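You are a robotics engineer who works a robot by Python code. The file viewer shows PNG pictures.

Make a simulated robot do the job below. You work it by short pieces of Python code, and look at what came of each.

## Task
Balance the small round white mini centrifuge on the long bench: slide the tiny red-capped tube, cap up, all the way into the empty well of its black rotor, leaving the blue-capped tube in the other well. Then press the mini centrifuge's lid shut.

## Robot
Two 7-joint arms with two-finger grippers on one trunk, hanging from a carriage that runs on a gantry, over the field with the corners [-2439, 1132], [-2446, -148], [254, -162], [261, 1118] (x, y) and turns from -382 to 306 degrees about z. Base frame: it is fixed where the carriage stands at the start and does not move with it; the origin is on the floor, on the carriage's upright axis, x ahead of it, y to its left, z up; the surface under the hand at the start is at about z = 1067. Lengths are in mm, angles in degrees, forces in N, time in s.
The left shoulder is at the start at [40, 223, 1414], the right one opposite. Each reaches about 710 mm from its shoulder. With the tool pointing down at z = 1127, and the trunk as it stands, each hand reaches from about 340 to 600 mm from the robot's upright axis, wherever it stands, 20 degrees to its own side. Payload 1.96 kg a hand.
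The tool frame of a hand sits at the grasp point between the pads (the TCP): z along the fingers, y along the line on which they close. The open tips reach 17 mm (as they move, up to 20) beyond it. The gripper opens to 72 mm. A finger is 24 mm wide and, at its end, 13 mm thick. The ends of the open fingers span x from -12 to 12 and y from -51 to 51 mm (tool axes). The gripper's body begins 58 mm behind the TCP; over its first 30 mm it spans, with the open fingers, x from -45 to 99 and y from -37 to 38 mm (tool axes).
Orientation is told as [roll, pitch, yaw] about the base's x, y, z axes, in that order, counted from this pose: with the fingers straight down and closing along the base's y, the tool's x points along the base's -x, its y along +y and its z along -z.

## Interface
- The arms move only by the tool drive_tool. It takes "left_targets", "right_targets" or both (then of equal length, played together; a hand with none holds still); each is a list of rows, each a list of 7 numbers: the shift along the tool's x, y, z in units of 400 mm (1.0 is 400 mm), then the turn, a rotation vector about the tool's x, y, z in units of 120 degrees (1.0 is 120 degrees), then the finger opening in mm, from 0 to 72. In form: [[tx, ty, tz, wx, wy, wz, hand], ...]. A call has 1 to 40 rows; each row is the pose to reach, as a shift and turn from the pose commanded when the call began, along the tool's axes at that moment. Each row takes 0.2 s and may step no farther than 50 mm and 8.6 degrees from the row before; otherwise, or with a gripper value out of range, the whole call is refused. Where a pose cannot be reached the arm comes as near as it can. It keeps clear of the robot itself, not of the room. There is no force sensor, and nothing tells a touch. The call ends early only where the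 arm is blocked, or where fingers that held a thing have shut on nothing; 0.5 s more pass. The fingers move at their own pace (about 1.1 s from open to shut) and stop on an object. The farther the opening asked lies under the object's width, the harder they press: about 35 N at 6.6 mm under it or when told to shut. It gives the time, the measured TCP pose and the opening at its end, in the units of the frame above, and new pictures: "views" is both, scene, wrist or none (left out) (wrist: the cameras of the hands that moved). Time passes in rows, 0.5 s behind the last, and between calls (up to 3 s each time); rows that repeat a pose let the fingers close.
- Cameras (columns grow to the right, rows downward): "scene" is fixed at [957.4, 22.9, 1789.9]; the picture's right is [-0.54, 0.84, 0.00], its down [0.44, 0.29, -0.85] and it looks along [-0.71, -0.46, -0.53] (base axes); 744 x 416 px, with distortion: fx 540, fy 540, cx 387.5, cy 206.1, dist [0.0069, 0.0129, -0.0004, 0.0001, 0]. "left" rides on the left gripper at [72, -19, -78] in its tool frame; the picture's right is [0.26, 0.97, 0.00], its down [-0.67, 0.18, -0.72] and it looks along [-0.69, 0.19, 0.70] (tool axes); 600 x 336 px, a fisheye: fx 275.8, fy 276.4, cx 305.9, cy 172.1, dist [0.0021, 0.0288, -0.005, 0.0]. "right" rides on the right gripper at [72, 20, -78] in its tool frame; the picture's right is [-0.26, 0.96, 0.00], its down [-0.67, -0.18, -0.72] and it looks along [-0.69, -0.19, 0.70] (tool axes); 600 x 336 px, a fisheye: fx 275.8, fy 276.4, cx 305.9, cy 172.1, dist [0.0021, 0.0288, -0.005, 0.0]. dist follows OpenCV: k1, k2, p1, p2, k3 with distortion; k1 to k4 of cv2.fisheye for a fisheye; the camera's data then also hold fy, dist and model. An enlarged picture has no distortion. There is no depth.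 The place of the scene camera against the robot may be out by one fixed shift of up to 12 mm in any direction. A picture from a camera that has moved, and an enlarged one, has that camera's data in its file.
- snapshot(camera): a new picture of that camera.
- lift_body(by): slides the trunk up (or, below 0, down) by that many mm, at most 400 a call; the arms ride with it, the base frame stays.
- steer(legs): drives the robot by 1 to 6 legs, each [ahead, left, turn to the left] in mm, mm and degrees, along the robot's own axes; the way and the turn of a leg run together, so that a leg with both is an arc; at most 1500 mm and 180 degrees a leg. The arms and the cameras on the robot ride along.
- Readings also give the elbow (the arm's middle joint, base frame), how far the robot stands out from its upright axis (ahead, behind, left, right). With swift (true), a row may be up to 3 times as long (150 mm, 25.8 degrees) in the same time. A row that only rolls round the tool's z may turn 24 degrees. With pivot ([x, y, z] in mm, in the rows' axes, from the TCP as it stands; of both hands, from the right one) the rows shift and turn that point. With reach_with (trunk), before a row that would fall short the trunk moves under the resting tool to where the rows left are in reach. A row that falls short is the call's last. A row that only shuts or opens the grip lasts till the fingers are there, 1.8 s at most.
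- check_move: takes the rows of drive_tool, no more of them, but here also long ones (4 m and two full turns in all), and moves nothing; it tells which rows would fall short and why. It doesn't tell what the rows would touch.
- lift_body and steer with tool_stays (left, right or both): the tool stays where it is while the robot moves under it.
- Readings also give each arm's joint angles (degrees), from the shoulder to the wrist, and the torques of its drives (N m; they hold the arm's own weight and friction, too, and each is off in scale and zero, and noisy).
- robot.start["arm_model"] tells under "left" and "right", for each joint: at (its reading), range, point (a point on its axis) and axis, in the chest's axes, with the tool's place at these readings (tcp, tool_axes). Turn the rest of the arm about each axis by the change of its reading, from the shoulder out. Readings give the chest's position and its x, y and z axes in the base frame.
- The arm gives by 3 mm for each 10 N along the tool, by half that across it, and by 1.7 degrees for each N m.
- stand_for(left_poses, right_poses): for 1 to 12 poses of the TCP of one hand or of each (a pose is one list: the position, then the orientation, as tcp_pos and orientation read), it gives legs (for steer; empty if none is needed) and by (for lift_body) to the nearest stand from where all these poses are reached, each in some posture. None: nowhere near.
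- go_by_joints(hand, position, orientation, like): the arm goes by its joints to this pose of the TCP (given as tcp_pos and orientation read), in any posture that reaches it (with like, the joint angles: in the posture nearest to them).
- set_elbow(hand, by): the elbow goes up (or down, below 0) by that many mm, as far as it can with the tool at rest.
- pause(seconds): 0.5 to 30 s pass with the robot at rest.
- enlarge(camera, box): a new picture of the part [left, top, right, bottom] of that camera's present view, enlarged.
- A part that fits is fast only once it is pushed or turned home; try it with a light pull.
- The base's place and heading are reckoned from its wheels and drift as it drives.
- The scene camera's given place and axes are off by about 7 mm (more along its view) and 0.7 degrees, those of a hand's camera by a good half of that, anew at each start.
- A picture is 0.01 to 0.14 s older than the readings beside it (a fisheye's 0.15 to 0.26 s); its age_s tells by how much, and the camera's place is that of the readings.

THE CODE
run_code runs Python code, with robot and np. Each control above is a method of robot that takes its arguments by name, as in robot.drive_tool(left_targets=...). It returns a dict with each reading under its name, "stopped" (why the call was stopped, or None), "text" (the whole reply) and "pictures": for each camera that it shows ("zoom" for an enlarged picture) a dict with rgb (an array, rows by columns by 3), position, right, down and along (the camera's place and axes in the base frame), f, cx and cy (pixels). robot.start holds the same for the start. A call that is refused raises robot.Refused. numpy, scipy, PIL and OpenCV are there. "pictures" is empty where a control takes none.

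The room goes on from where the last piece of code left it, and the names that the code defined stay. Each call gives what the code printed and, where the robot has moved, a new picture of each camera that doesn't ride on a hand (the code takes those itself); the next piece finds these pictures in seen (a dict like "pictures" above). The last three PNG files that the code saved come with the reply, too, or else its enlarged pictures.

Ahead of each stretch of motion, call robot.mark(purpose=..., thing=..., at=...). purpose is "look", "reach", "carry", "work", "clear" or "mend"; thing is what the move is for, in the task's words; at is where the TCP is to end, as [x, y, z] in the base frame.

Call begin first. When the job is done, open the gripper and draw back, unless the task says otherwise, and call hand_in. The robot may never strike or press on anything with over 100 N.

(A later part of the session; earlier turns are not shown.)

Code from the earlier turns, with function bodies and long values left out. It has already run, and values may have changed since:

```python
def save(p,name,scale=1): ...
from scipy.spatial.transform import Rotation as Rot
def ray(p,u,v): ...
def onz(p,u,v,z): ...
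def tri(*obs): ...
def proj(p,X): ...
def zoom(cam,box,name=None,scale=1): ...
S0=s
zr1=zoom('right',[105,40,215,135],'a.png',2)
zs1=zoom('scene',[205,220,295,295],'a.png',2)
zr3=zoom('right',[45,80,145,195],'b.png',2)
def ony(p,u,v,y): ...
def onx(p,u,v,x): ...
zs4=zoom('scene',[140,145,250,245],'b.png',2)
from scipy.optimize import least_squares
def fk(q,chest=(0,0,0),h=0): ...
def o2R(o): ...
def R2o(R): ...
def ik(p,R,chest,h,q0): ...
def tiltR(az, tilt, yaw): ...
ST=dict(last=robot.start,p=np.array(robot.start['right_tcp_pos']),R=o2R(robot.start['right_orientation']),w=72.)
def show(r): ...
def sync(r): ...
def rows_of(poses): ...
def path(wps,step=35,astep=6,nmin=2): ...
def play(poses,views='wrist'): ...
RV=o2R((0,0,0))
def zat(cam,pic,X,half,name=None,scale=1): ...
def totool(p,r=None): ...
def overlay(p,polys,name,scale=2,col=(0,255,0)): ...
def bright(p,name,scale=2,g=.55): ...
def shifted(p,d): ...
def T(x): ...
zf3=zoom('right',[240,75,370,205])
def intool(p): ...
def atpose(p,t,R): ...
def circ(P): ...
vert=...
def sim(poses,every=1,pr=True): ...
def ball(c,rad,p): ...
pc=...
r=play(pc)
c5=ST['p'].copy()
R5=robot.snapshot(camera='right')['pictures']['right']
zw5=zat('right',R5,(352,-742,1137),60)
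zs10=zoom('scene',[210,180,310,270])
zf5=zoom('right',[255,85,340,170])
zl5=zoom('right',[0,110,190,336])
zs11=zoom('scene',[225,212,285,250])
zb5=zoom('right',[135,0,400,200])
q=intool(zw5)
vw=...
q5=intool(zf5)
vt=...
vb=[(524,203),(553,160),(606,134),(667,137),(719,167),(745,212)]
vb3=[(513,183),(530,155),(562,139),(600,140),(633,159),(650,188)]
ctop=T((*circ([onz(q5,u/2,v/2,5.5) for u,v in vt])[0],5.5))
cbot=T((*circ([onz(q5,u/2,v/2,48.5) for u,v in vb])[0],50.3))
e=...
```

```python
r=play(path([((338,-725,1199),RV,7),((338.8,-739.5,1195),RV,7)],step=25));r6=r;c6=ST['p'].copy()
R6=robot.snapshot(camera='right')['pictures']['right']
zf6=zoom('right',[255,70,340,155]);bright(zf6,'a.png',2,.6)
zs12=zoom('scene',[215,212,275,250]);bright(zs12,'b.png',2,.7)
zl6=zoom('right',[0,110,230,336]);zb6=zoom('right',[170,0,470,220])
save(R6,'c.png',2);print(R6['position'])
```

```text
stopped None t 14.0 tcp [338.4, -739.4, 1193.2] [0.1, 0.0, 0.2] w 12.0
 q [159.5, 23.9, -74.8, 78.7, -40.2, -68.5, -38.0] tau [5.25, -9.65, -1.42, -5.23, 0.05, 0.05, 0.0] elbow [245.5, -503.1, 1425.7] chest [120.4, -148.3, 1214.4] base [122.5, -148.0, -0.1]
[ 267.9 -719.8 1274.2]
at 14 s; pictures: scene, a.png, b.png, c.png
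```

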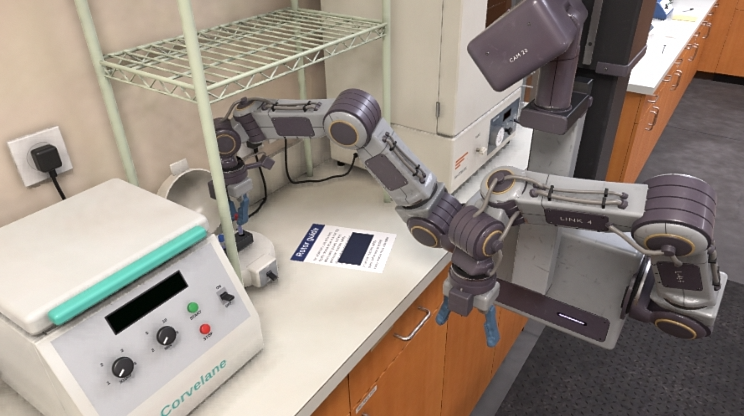

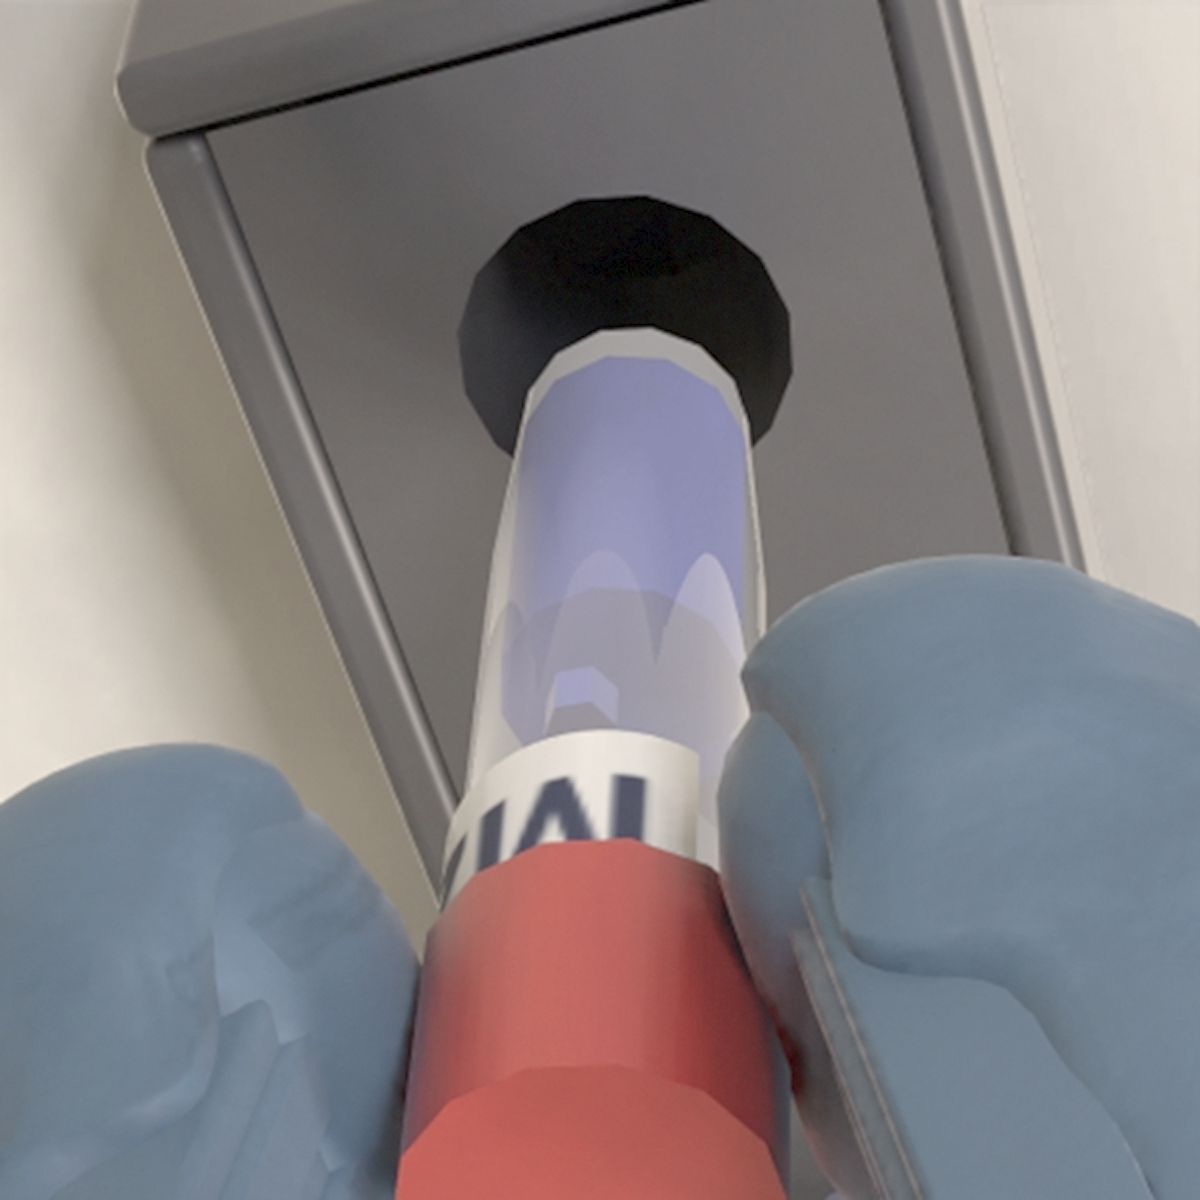

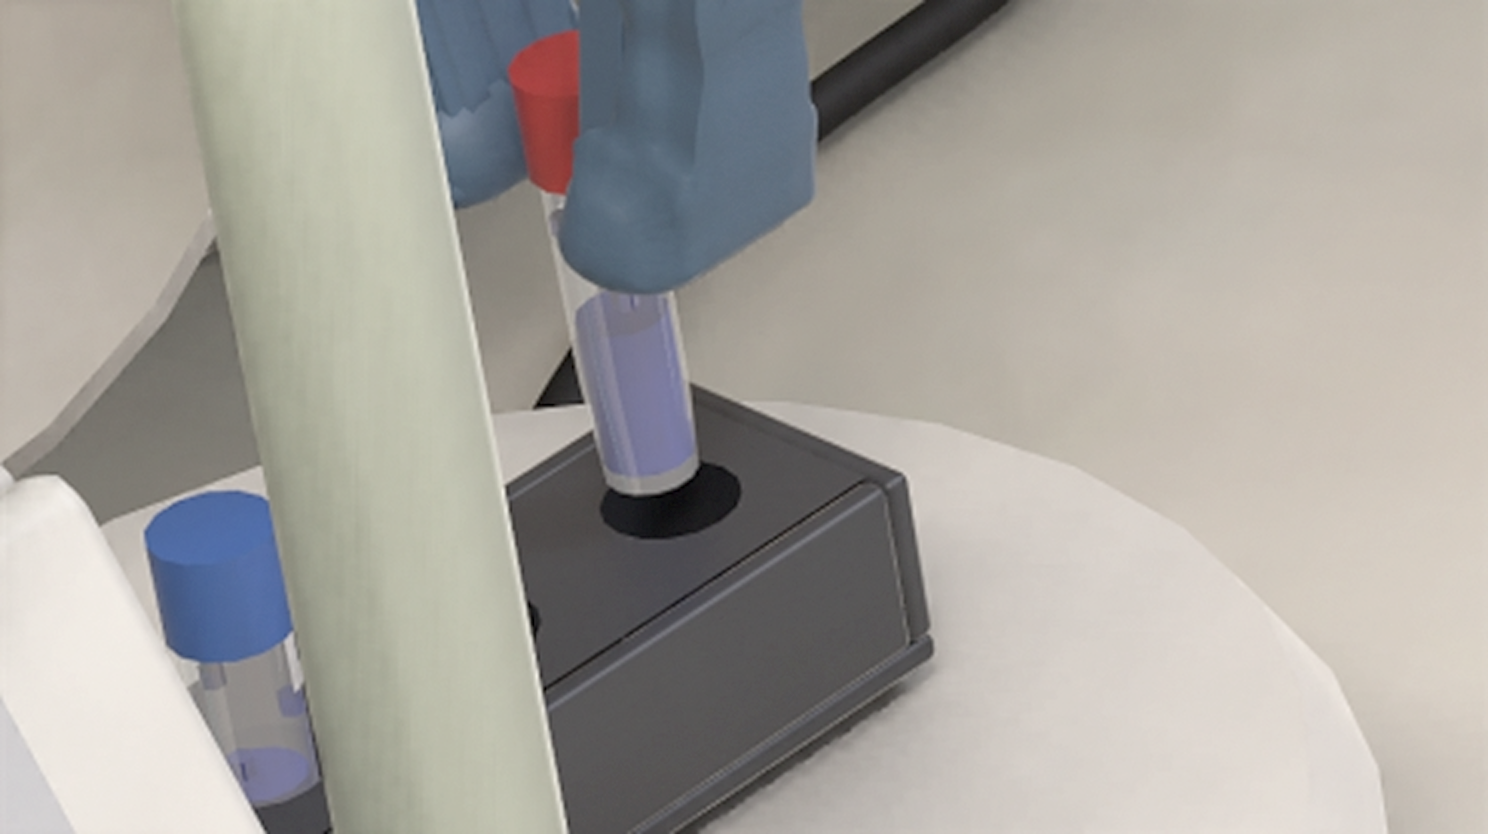

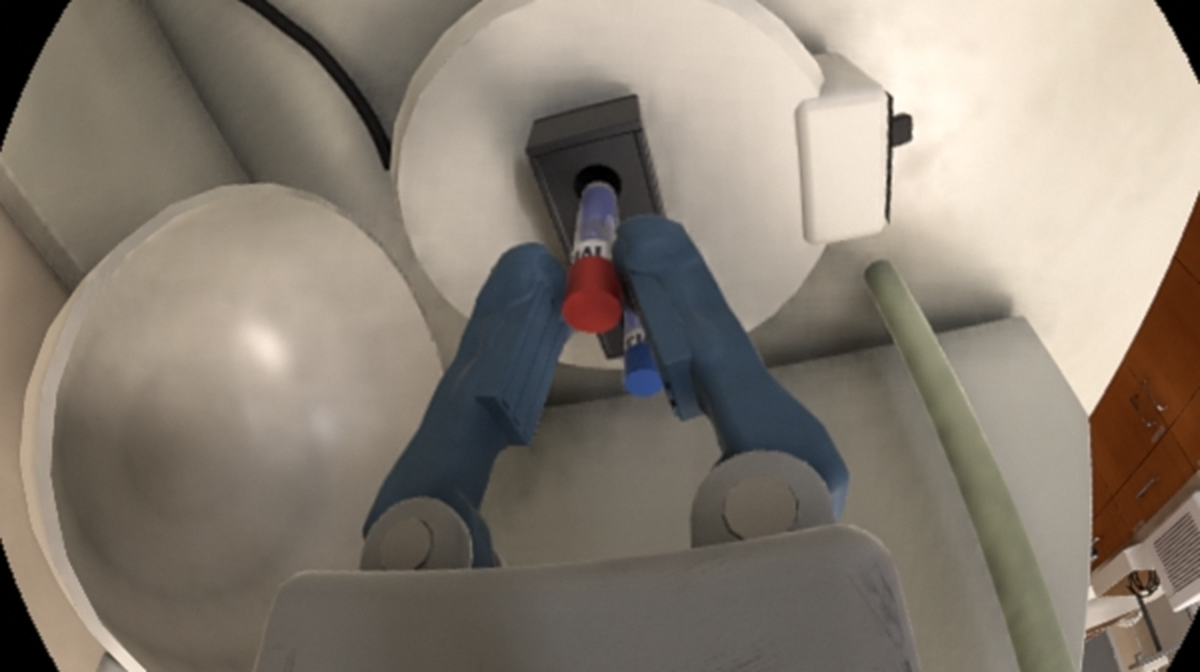

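```python
q6=intool(zf6)
vw6=[(488,435),(464,389),(458,334),(475,275),(519,227),(581,198),(647,195),(710,217),(761,260),(789,314),(793,372),(775,423)]
vg6=[(529,392),(555,352),(599,329),(653,326),(703,347),(737,385)]
cf,rf,_=circ([onz(q6,u/2,v/2,48.6) for u,v in vg6]);print('foot',cf,2*rf)
foot=T((*cf,48.6))
o,d=ray(zs12,652/2,468/2);e=(foot-o)-d*((foot-o)@d);print(e)
for z in(51,52,53,54,55,56):
    c,r_,er=circ([onz(q6,u/2,v/2,z) for u,v in vw6]);print(z,c,round(2*r_,2),round(er,2),T((*c,z)),proj(shifted(zs12,e),T((*c,z)))*2,'obs 671,499.5')
cw=T((*circ([onz(q6,u/2,v/2,52) for u,v in vw6])[0],52));uv=proj(atpose(zf6,c6,RV),cw)
W=tri((atpose(zf6,c6,RV),*uv),(shifted(zs12,e),671/2,499.5/2));print('well',W,'foot',foot)
print('stereo',tri((atpose(zf6,c6,RV),*uv),(atpose(zw5,c5,RV),553/2,534/2)))
print('blue top',tri((atpose(R6,c6,RV),644/2,383/2),(shifted(zs12,e),211/2,527/2)))
SSH=e
```

```text
foot [1.4 0.5] 8.65851576255076
[-6.5  1.7  4.2]
51 [3.2 0.6] 13.14 0.04 [ 335.6 -738.9 1144. ] [671.4 479.9] obs 671,499.5
52 [2.7 0.4] 13.24 0.04 [ 336.1 -739.1 1143. ] [667.4 490.6] obs 671,499.5
53 [2.2 0.3] 13.35 0.04 [ 336.6 -739.2 1142. ] [663.5 501.3] obs 671,499.5
54 [1.6 0.1] 13.45 0.04 [ 337.2 -739.4 1141. ] [659.6 512. ] obs 671,499.5
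55 [ 1.1 -0.1] 13.55 0.04 [ 337.7 -739.6 1140. ] [655.7 522.7] obs 671,499.5
56 [ 0.6 -0.3] 13.65 0.04 [ 338.2 -739.8 1139. ] [651.8 533.3] obs 671,499.5
well (array([ 336.3, -738.9, 1142.2]), [0.3, 0.3]) foot [ 337.4 -739.  1146.4]
stereo (array([ 338. , -739.6, 1139.7]), [0.1, 0.1])
blue top (array([ 387.4, -739.5, 1169. ]), [0.1, 0.1])
at 14 s; pictures: none, as the robot has not moved
```

```python
x,y=c6[0]-0.9,c6[1]+0.2
robot.mark(purpose='work',thing='red-capped tube into the empty well',at=[x,y,1171])
r=play([(np.array([x,y,z]),RV,7) for z in(1193,1189.5,1185,1180.5,1176.5,1173.5,1171.8,1171)]);r7=r;c7=ST['p'].copy()
R7=robot.snapshot(camera='right')['pictures']['right']
zf7=zoom('right',[250,85,350,185]);bright(zf7,'a.png',2,.6)
zs13=zoom('scene',[215,212,275,250]);bright(zs13,'b.png',2,.7)
save(R7,'c.png',2);print(R7['position'])
```

```text
stopped None t 15.7 tcp [338.1, -739.0, 1171.9] [0.1, 0.0, 0.2] w 12.0
 q [156.8, 24.1, -75.4, 81.9, -40.2, -63.7, -39.4] tau [5.48, -9.68, -1.62, -4.57, 0.01, 0.03, 0.01] elbow [257.5, -500.8, 1421.1] chest [120.4, -148.3, 1214.4] base [122.5, -148.0, -0.1]
[ 266.1 -719.7 1249.9]
at 16 s; pictures: scene, a.png, b.png, c.png
```

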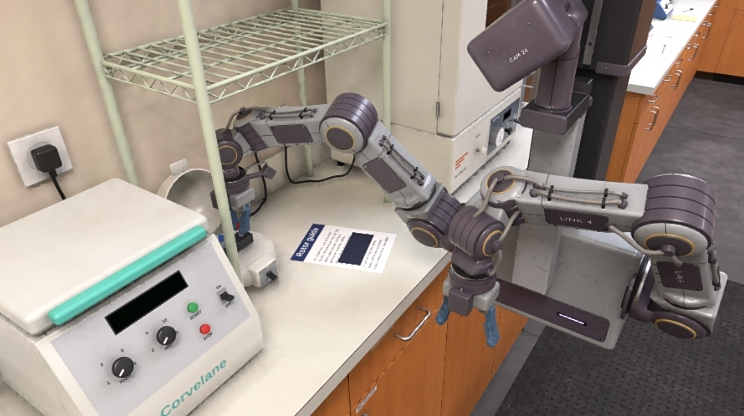

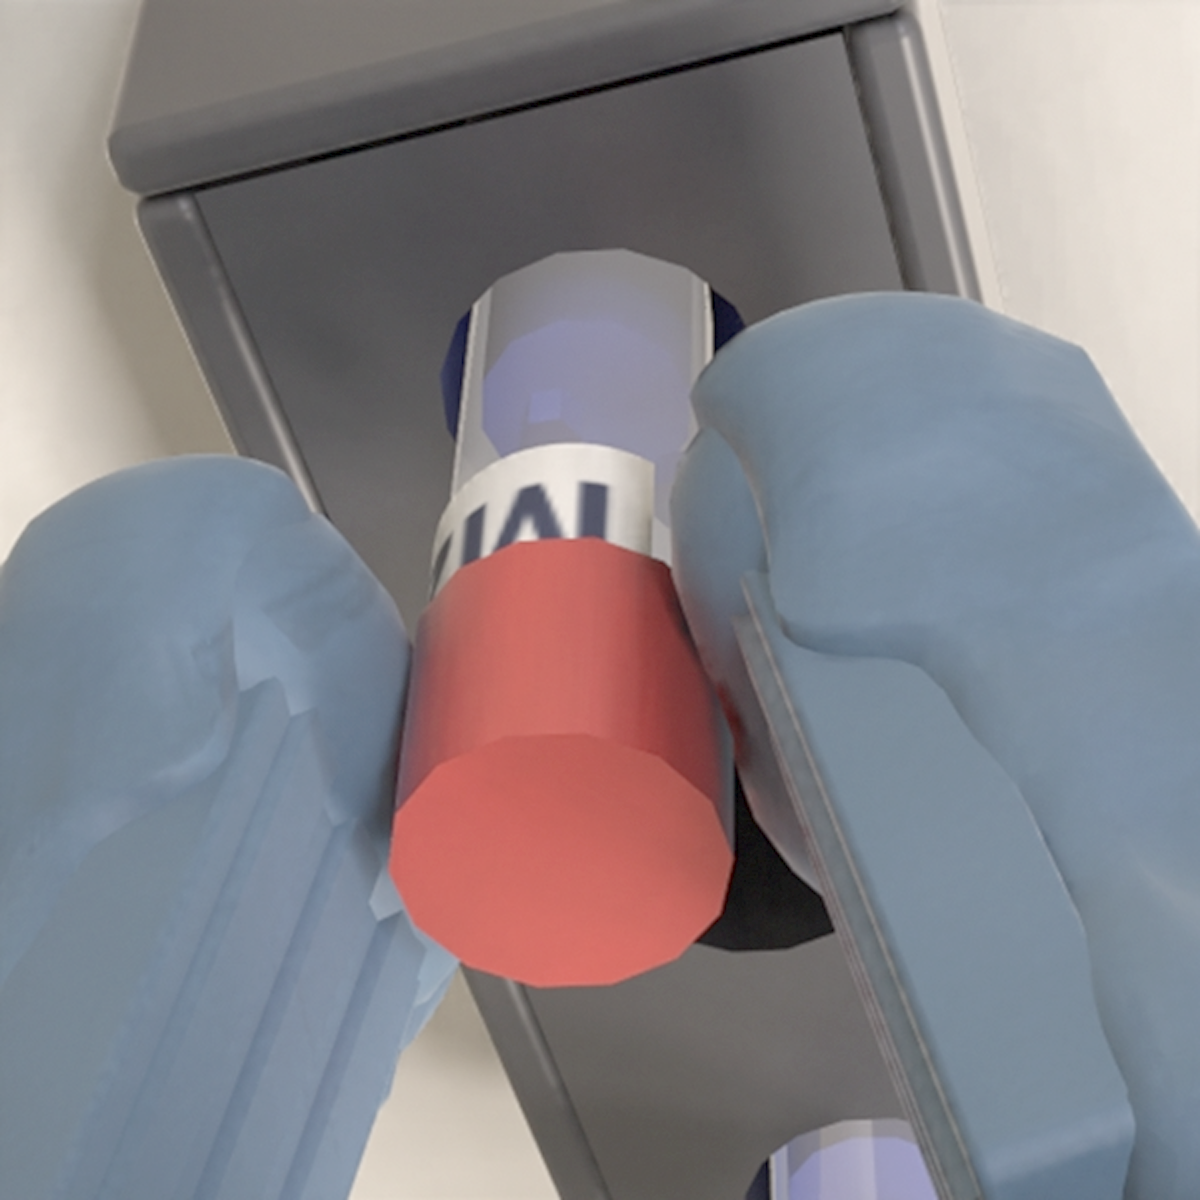

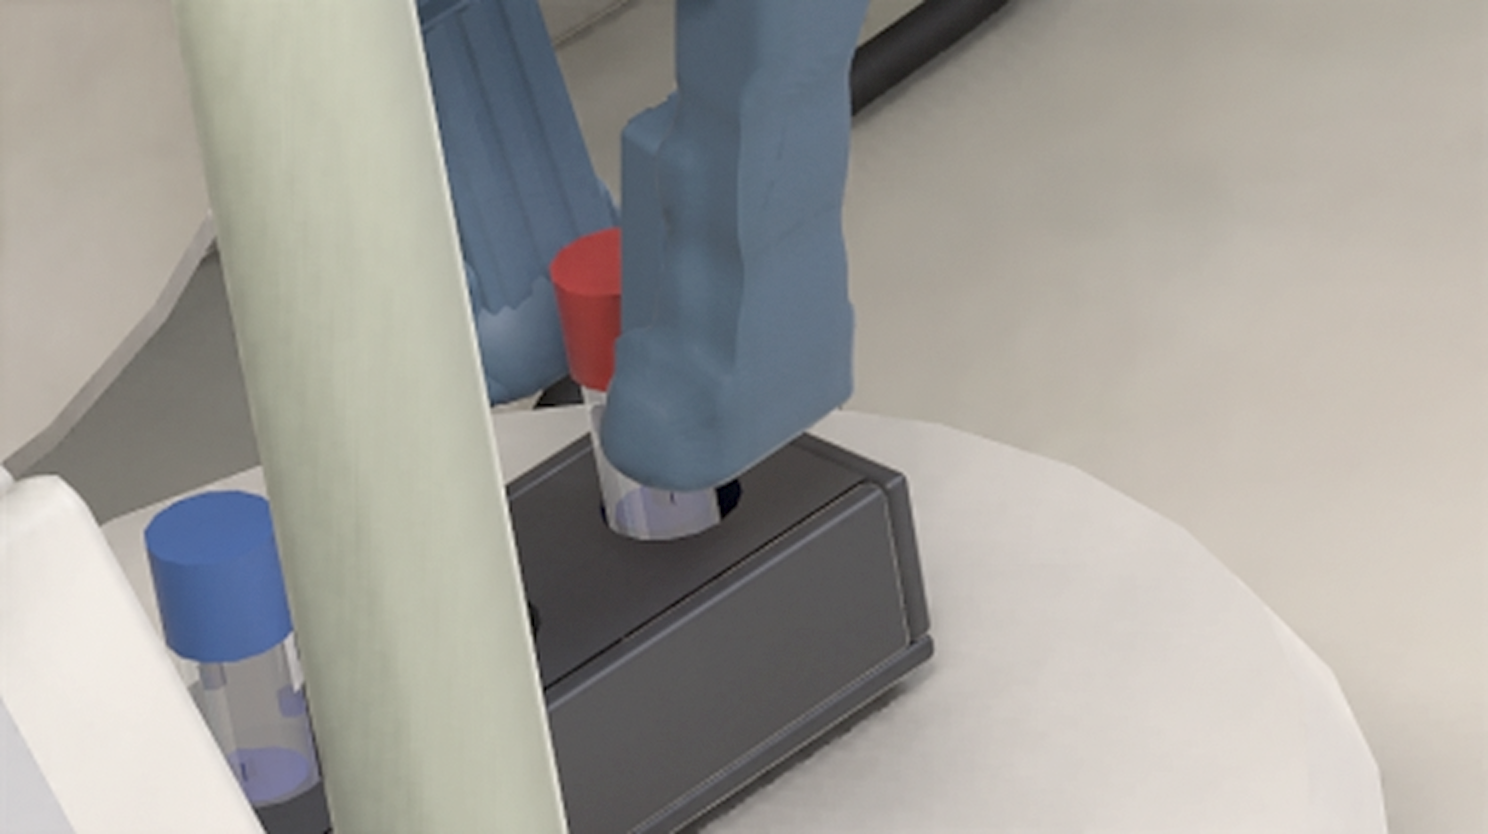

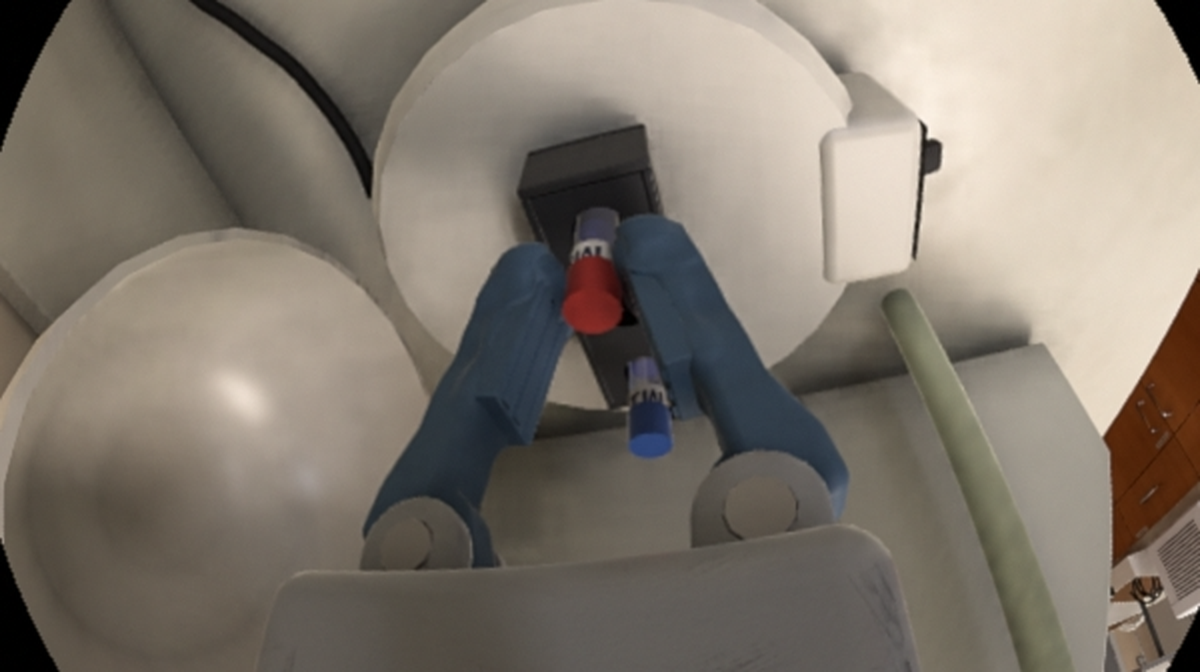

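```python
sS=lambda p: shifted(p,SSH)
print('red top',ony(sS(zs13),612/2,262/2,-739.3),'blue',ony(sS(zs13),211/2,527/2,-739.3))
zl7=zoom('right',[0,100,230,336]);bright(zl7,'b.png',2,.9);bright(zl6,'a.png',2,.9);bright(zb5,'c.png',2,1.3)
# offset of the start view against the present frame, from the well and blue cap
for X,uv in(((336.6,-739.1,1141.7),(485,703)),((387.4,-739.5,1169),(601,962))):
    o,d=ray(zr1,uv[0]/2,uv[1]/2);X=np.array(X);e0=(X-o)-d*((X-o)@d);print(e0)
s0=lambda p: shifted(p,e0)
a5=lambda p: atpose(p,c5,RV)
print('tab L',tri((a5(zl5),42/2,742/2),(sS(zs4),667/2,113/2),(s0(zr3),296/2,870/2)))
print('tab R',tri((a5(zl5),317/2,720/2),(sS(zs4),539/2,175/2),(s0(zr3),482/2,981/2)))
```

```text
red top [ 337.6 -739.3 1170.1] blue [ 387.4 -739.3 1168.9]
[-2.4  3.3 -3.6]
[-3.   1.8 -3. ]
tab L (array([ 342.2, -864.1, 1290.5]), [0.7, 1.6, 2.0])
tab R (array([ 380.3, -863.6, 1290.3]), [0.6, 1.5, 1.7])
at 16 s; pictures: b.png, a.png, c.png
```

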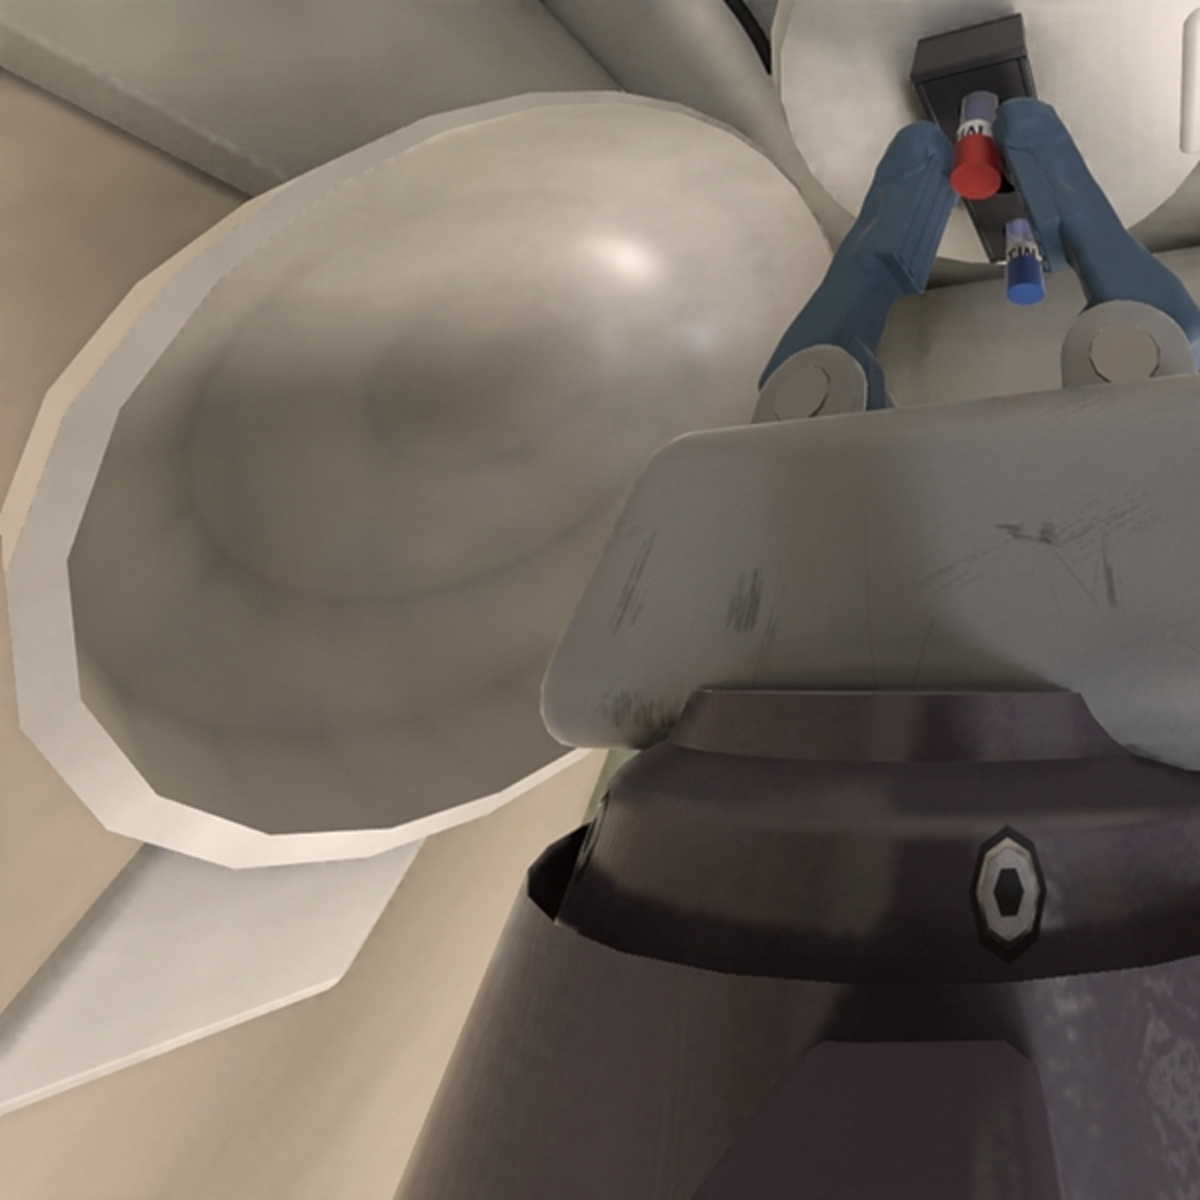

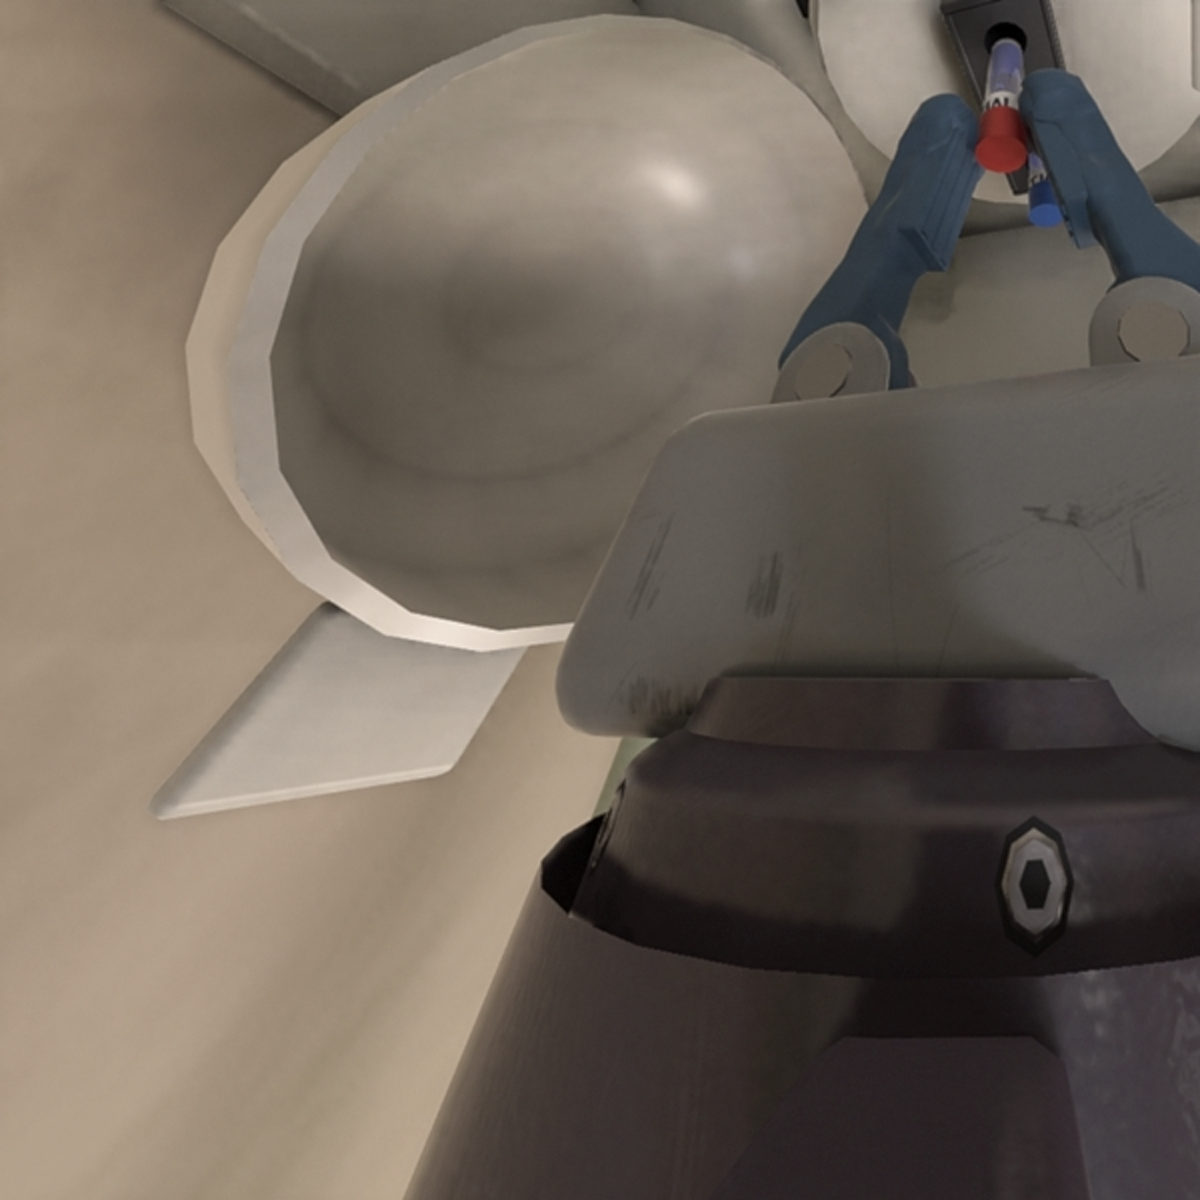

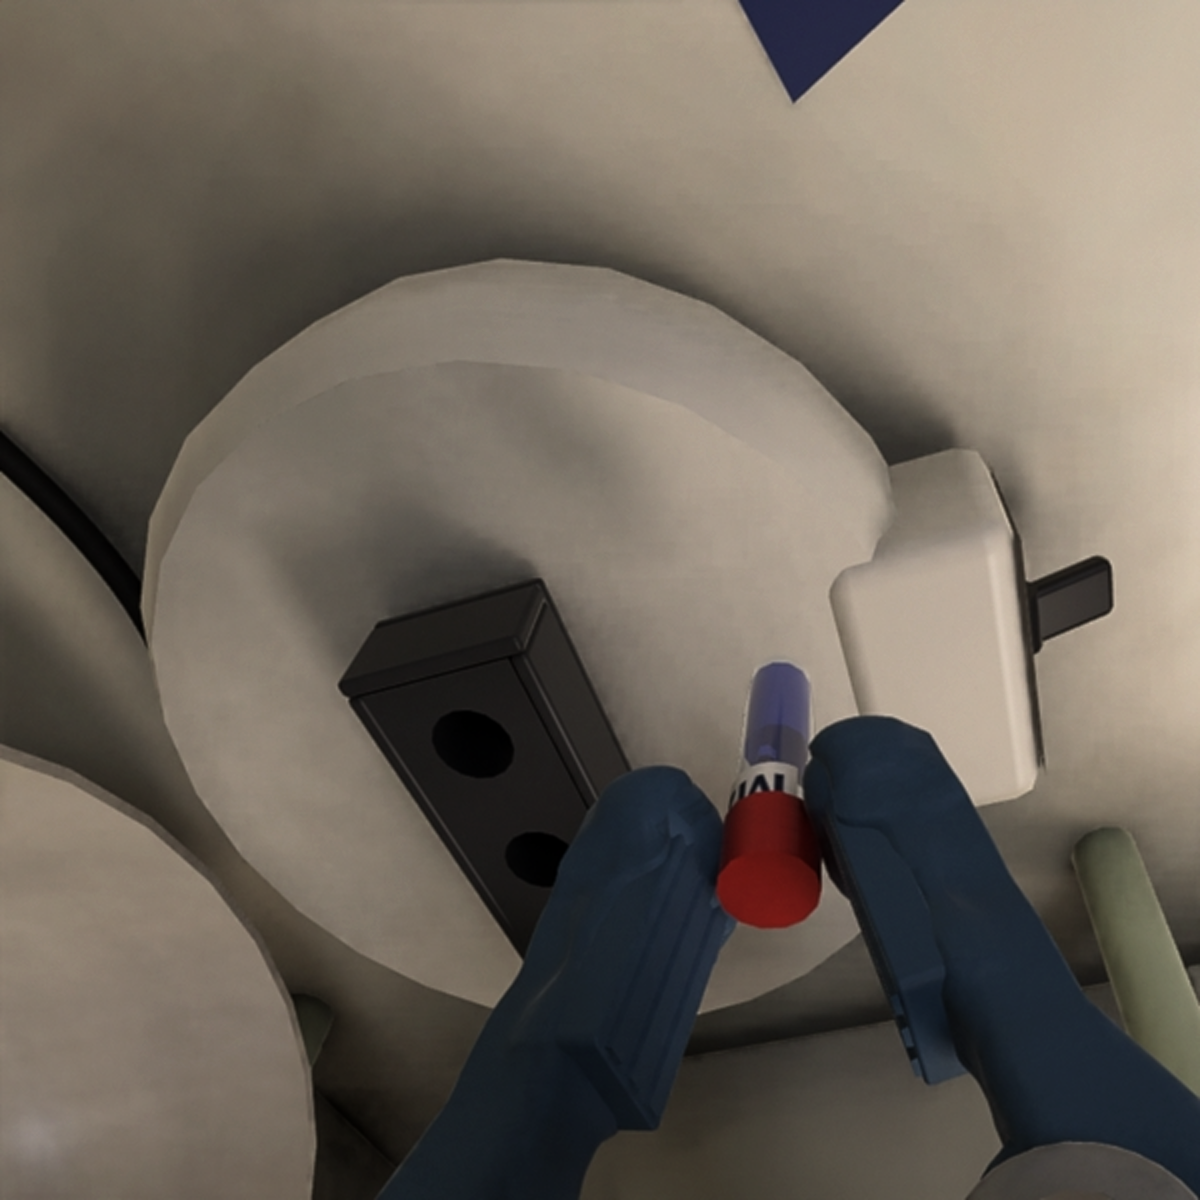

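```python
a6=lambda p: atpose(p,c6,RV);a7=lambda p: atpose(p,c7+[0,0,1.2],RV)
rim=[(a5(zl5),[(104,470),(158,554),(240,601),(337,618),(433,611),(523,587),(600,545),(766,355),(779,305),(780,255),(769,203),(745,167),(705,123),(650,92),(570,69),(480,67),(385,87),(285,130),(193,197),(129,283),(98,376)]),
(a6(zl6),[(232,352),(237,478),(295,578),(385,636),(483,651),(620,14),(525,27),(420,70),(330,145),(262,240),(760,55),(820,112),(852,160)]),
(a7(zl7),[(20,727),(106,830),(236,869),(368,856),(490,812),(6,565),(70,403),(190,263),(530,92),(625,92),(700,113),(760,148)]),
(s0(zr3),[(346,575),(352,650),(384,728),(434,804),(502,865),(585,911),(670,936),(757,946),(840,942),(915,922),(975,890),(1020,845),(1068,760),(1073,705),(1062,620),(1030,555),(985,490),(860,395),(785,360),(705,340),(625,335),(545,347),(470,377),(405,428),(362,497)]),
(sS(zs4),[(492,443),(522,372),(560,308),(607,256),(663,218),(720,198),(780,195),(835,207),(955,650),(915,712)])]
def frim(v):
    C=v[:3];th=np.radians(v[3]);n=np.array([0,-np.sin(th),np.cos(th)]);n=Rot.from_euler('z',v[5],degrees=True).apply(n);res=[]
    for p,uvs in rim:
        for u,w in uvs:
            o,d=ray(p,u/2,w/2);X=o+d*((C-o)@n)/(d@n);res.append(np.linalg.norm(X-C)-v[4])
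    return np.array(res)
fr=least_squares(frim,[362,-838,1195,103,75,0],loss='soft_l1');print(fr.x,np.std(fr.fun))
top=[(a5(zb5),[(160,560),(195,490),(265,425),(345,382),(460,360),(575,370),(690,408),(153,640),(165,720),(195,790),(240,855),(295,910),(355,952),(420,983),(760,1000),(820,970)]),
(s0(zr1),[(252,575),(268,515),(305,465),(365,432),(440,420),(525,428),(615,452),(250,630),(272,700),(310,765),(360,830),(420,885),(690,1008),(765,1015),(850,1000),(915,955),(945,890)]),
(sS(zs1),[(790,128),(860,155),(920,190),(962,232),(980,285),(975,335)])]
def ftop(v): return np.array([np.linalg.norm(onz(p,u/2,w/2,v[2])[:2]-v[:2])-v[3] for p,uvs in top for u,w in uvs])
ft=least_squares(ftop,[362,-739,1118,72],loss='soft_l1');print(ft.x,np.std(ft.fun))
print('tab L',tri((a5(zl5),45/2,743/2),(a6(zl6),163/2,818/2),(sS(zs4),667/2,113/2)))
print('tab R',tri((a5(zl5),317/2,720/2),(a6(zl6),451/2,770/2),(a7(zl7),338/2,985/2),(sS(zs4),539/2,175/2)))
print('switch box',tri((a5(zb5),835/2,580/2),(s0(zr1),780/2,575/2),(sS(zs1),905/2,378/2)),tri((a5(zb5),1013/2,530/2),(s0(zr1),907/2,545/2),(sS(zs1),1032/2,438/2)))
print('paper',tri((a5(zb5),794/2,102/2),(s0(zr1),725/2,212/2),(sS(zs1),1185/2,441/2)))
print('post foot',onz(a5(zb5),1104/2,850/2,1063),'backsplash',onz(a7(zl7),545/2,0,1063),onz(a7(zl7),622/2,90/2,1063))
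for nm,p,uv in(('a7',a7(zl7),(0,68)),('a7',a7(zl7),(250,197)),('a6',a6(zl6),(160,5)),('s0',s0(zr3),(0,168)),('s0',s0(zr3),(345,450)),('sc',sS(zs4),(990,275)),('sc',sS(zs4),(1486,15))):
    print('wall line',nm,ony(p,uv[0]/2,uv[1]/2,-920),ony(p,uv[0]/2,uv[1]/2,-935))
th=np.radians(fr.x[3])
for dz in(0,2,4):
    Cc=np.array([ft.x[1],ft.x[2]+dz]);Co=fr.x[1:3];Rm=np.array([[np.cos(th),-np.sin(th)],[np.sin(th),np.cos(th)]])
    print('hinge',dz,np.linalg.solve(np.eye(2)-Rm,Co-Rm@Cc))
```

```text
[ 361.7 -834.  1197.2   99.7   77.3    1. ] 1.201179429780909
[ 362.6 -739.2 1118.1   75.6] 1.0196927460135568
tab L (array([ 342.6, -862.5, 1290.2]), [0.2, 0.6, 0.6])
tab R (array([ 380.4, -862.9, 1290. ]), [0.4, 0.7, 0.2, 1.0])
switch box (array([ 336.3, -676.6, 1117.2]), [0.5, 0.7, 0.5]) (array([ 336.8, -645.5, 1116.5]), [0.4, 0.6, 0.4])
paper (array([ 277.7, -667.4, 1068.8]), [1.2, 1.0, 0.8])
post foot [ 459.6 -625.8 1063. ] backsplash [ 290.3 -906.5 1063. ] [ 331.3 -910.1 1063. ]
wall line a7 [ 258.6 -920.  1165.5] [ 258.  -935.  1159.2]
wall line a7 [ 295.5 -920.  1165.9] [ 297.7 -935.  1159.7]
wall line a6 [ 262.7 -920.  1167.5] [ 262.4 -935.  1159.7]
wall line s0 [ 223.6 -920.  1169.5] [ 223.8 -935.  1159. ]
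wall line s0 [ 295.5 -920.  1170.6] [ 297.7 -935.  1160.1]
wall line sc [ 210.8 -920.  1165.4] [ 199.1 -935.  1155.4]
wall line sc [   1.2 -920.  1163.2] [ -13.9 -935.  1153.2]
hinge 0 [-820.  1117.6]
hinge 2 [-819.2 1118.6]
hinge 4 [-818.3 1119.6]
at 16 s; pictures: none, as the robot has not moved
```

```python
HY,HZ,LX=-819.,1118.5,361.7
def lid2w(th,r,n,x=0):
    t=np.radians(th);return np.array([LX+x,HY+r*np.cos(t)-n*np.sin(t),HZ+r*np.sin(t)+n*np.cos(t)])
def w2lid(P,th):
    t=np.radians(th);y=P[:,1]-HY;z=P[:,2]-HZ
    return np.c_[P[:,0]-LX,y*np.cos(t)+z*np.sin(t),-y*np.sin(t)+z*np.cos(t)]
def sbox(P,lo,hi):
    c=(np.array(lo)+hi)/2;h=(np.array(hi)-lo)/2;q=np.abs(P-c)-h
    return np.linalg.norm(np.maximum(q,0),axis=1)+np.minimum(q.max(1),0)
def boxpts(lo,hi,n=7):
    g=np.stack(np.meshgrid(*[np.linspace(a,b,n) for a,b in zip(lo,hi)]),-1).reshape(-1,3);return g
def handpts(w):
    F=[]
    for z in np.r_[np.linspace(-45,14,40),16,18,19.5]:
        k=0 if z<=14 else 6-np.sqrt(36-(z-14)**2)
        for x in np.linspace(-12+k,12-k,7):
            for y in np.linspace(20+k,33-k,5): F.append((x,y,z))
    F=np.array(F);a=np.arcsin((20-w/2)/66);pv=np.array([0,24,-52.])
    F=Rot.from_euler('x',a).apply(F-pv)+pv
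    F=np.vstack([F,F*[1,-1,1]])
    B=np.vstack([boxpts((-45,-38,-125),(42,38,-58)),boxpts((-45,-18,-88),(-18,18,-45)),boxpts((55,3,-105),(99,40,-60))])
    return F,B
def clear(p,R,w,th):
    F,B=handpts(w);out={}
    for nm,Q in(('F',F),('B',B)):
        P=Q@R.T+p;L=w2lid(P,th)
        tab=sbox(L,(-19.5,150,13),(19.5,177,18.5))
        q=np.c_[np.hypot(L[:,0],L[:,1]-80)-77+25,L[:,2]-68+25]
        dome=np.maximum(np.linalg.norm(np.maximum(q,0),axis=1)+np.minimum(q.max(1),0)-25,-L[:,2])
        out[nm]=(round(float(tab.min()),1),round(float(dome.min()),1))
    P=np.vstack([F,B])@R.T+p
    out['wall']=round(float(P[:,1].min()+922));out['post']=round(float(np.hypot(P[:,0]-456,P[:,1]+626).min()-11))
    out['tubes']=round(float(sbox(P,(330,-746,1140),(394,-733,1170)).min()),1)
    return out
def RH(al,ta): return Rot.from_euler('x',-ta,degrees=True).as_matrix()@Rot.from_euler('y',-al,degrees=True).as_matrix()@o2R((0,0,-90))
def tip2tcp(t,R): return np.array(t,float)-12*R[:,2]
F,B=handpts(4);print(F[F[:,2]>8].min(0),F[F[:,2]>8].max(0))
for al,ta in[(45,30),(40,38),(35,42),(25,48),(0,53)]:
    R=RH(al,ta);p=tip2tcp((364,-888,1284),R)
    print(al,ta,clear(p,R,4,100));sim(path([(p,R,4)])[3::4]+[(p,R,4)],pr=False);sim([(p,R,4)])
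```

```text
[-12.  -16.3   8.1] [12.  16.3 18.3]
45 30 {'F': (2.6, 1.1), 'B': (42.0, 35.8), 'wall': 6, 'post': 167, 'tubes': 115.3}
0 [ 355.5 -883.8 1291.3] [ 169.5   53.6 -104.5   25.7  -79.   -19.2   70.8] 8.8 el [ 177.1 -596.7 1346.7] shelf 70 post 263
40 38 {'F': (0.5, 1.7), 'B': (40.3, 30.8), 'wall': 17, 'post': 161, 'tubes': 102.7}
0 [ 356.3 -882.3 1291.2] [169.5  39.  -92.   55.1 -57.8 -25.2  43.2] 0.0 el [ 192.4 -556.7 1396.5] shelf 75 post 253
35 42 {'F': (-0.5, 2.3), 'B': (39.9, 27.5), 'wall': 18, 'post': 155, 'tubes': 97.1}
0 [ 357.1 -881.4 1291.3] [169.5  32.4 -86.4  66.  -44.  -25.1  32.5] 0.0 el [ 198.8 -534.2 1415.8] shelf 71 post 240
25 48 {'F': (-2.0, 3.6), 'B': (39.8, 27.6), 'wall': 19, 'post': 137, 'tubes': 88.9}
0 [ 358.9 -879.9 1291.3] [169.5  25.1 -76.   76.8 -19.8 -23.1  20.3] 0.0 el [ 207.3 -506.  1434. ] shelf 63 post 204
0 53 {'F': (-2.7, 6.7), 'B': (43.1, 35.6), 'wall': 23, 'post': 110, 'tubes': 82.1}
0 [ 364.  -878.4 1291.2] [152.   18.8 -69.2  74.3   4.3 -29.8  26. ] 0.0 el [ 280.3 -479.9 1420.2] shelf 75 post 104
at 16 s; pictures: none, as the robot has not moved
```

```python
robot.mark(purpose='clear',thing='red-capped tube',at=[338,-739,1197])
p=ST['p'].copy()
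r=play([(p,RV,26),(p+[0,0,9],RV,26),(p+[0,0,26],RV,26)]);c8=ST['p'].copy()
R8=robot.snapshot(camera='right')['pictures']['right']
zf8=zoom('right',[240,65,380,205]);bright(zf8,'a.png',2,.6)
zs14=zoom('scene',[215,212,275,250]);bright(zs14,'b.png',2,.7)
```

```text
stopped None t 17.4 tcp [338.7, -737.7, 1196.8] [0.1, 0.0, 0.2] w 26.2
 q [159.8, 23.3, -74.8, 79.1, -40.2, -68.7, -37.9] tau [6.17, -9.68, -1.39, -5.31, 0.0, -0.11, 0.06] elbow [247.8, -496.7, 1424.3] chest [120.4, -148.3, 1214.4] base [122.5, -148.0, -0.1]
at 17 s; pictures: scene, a.png, b.png
```

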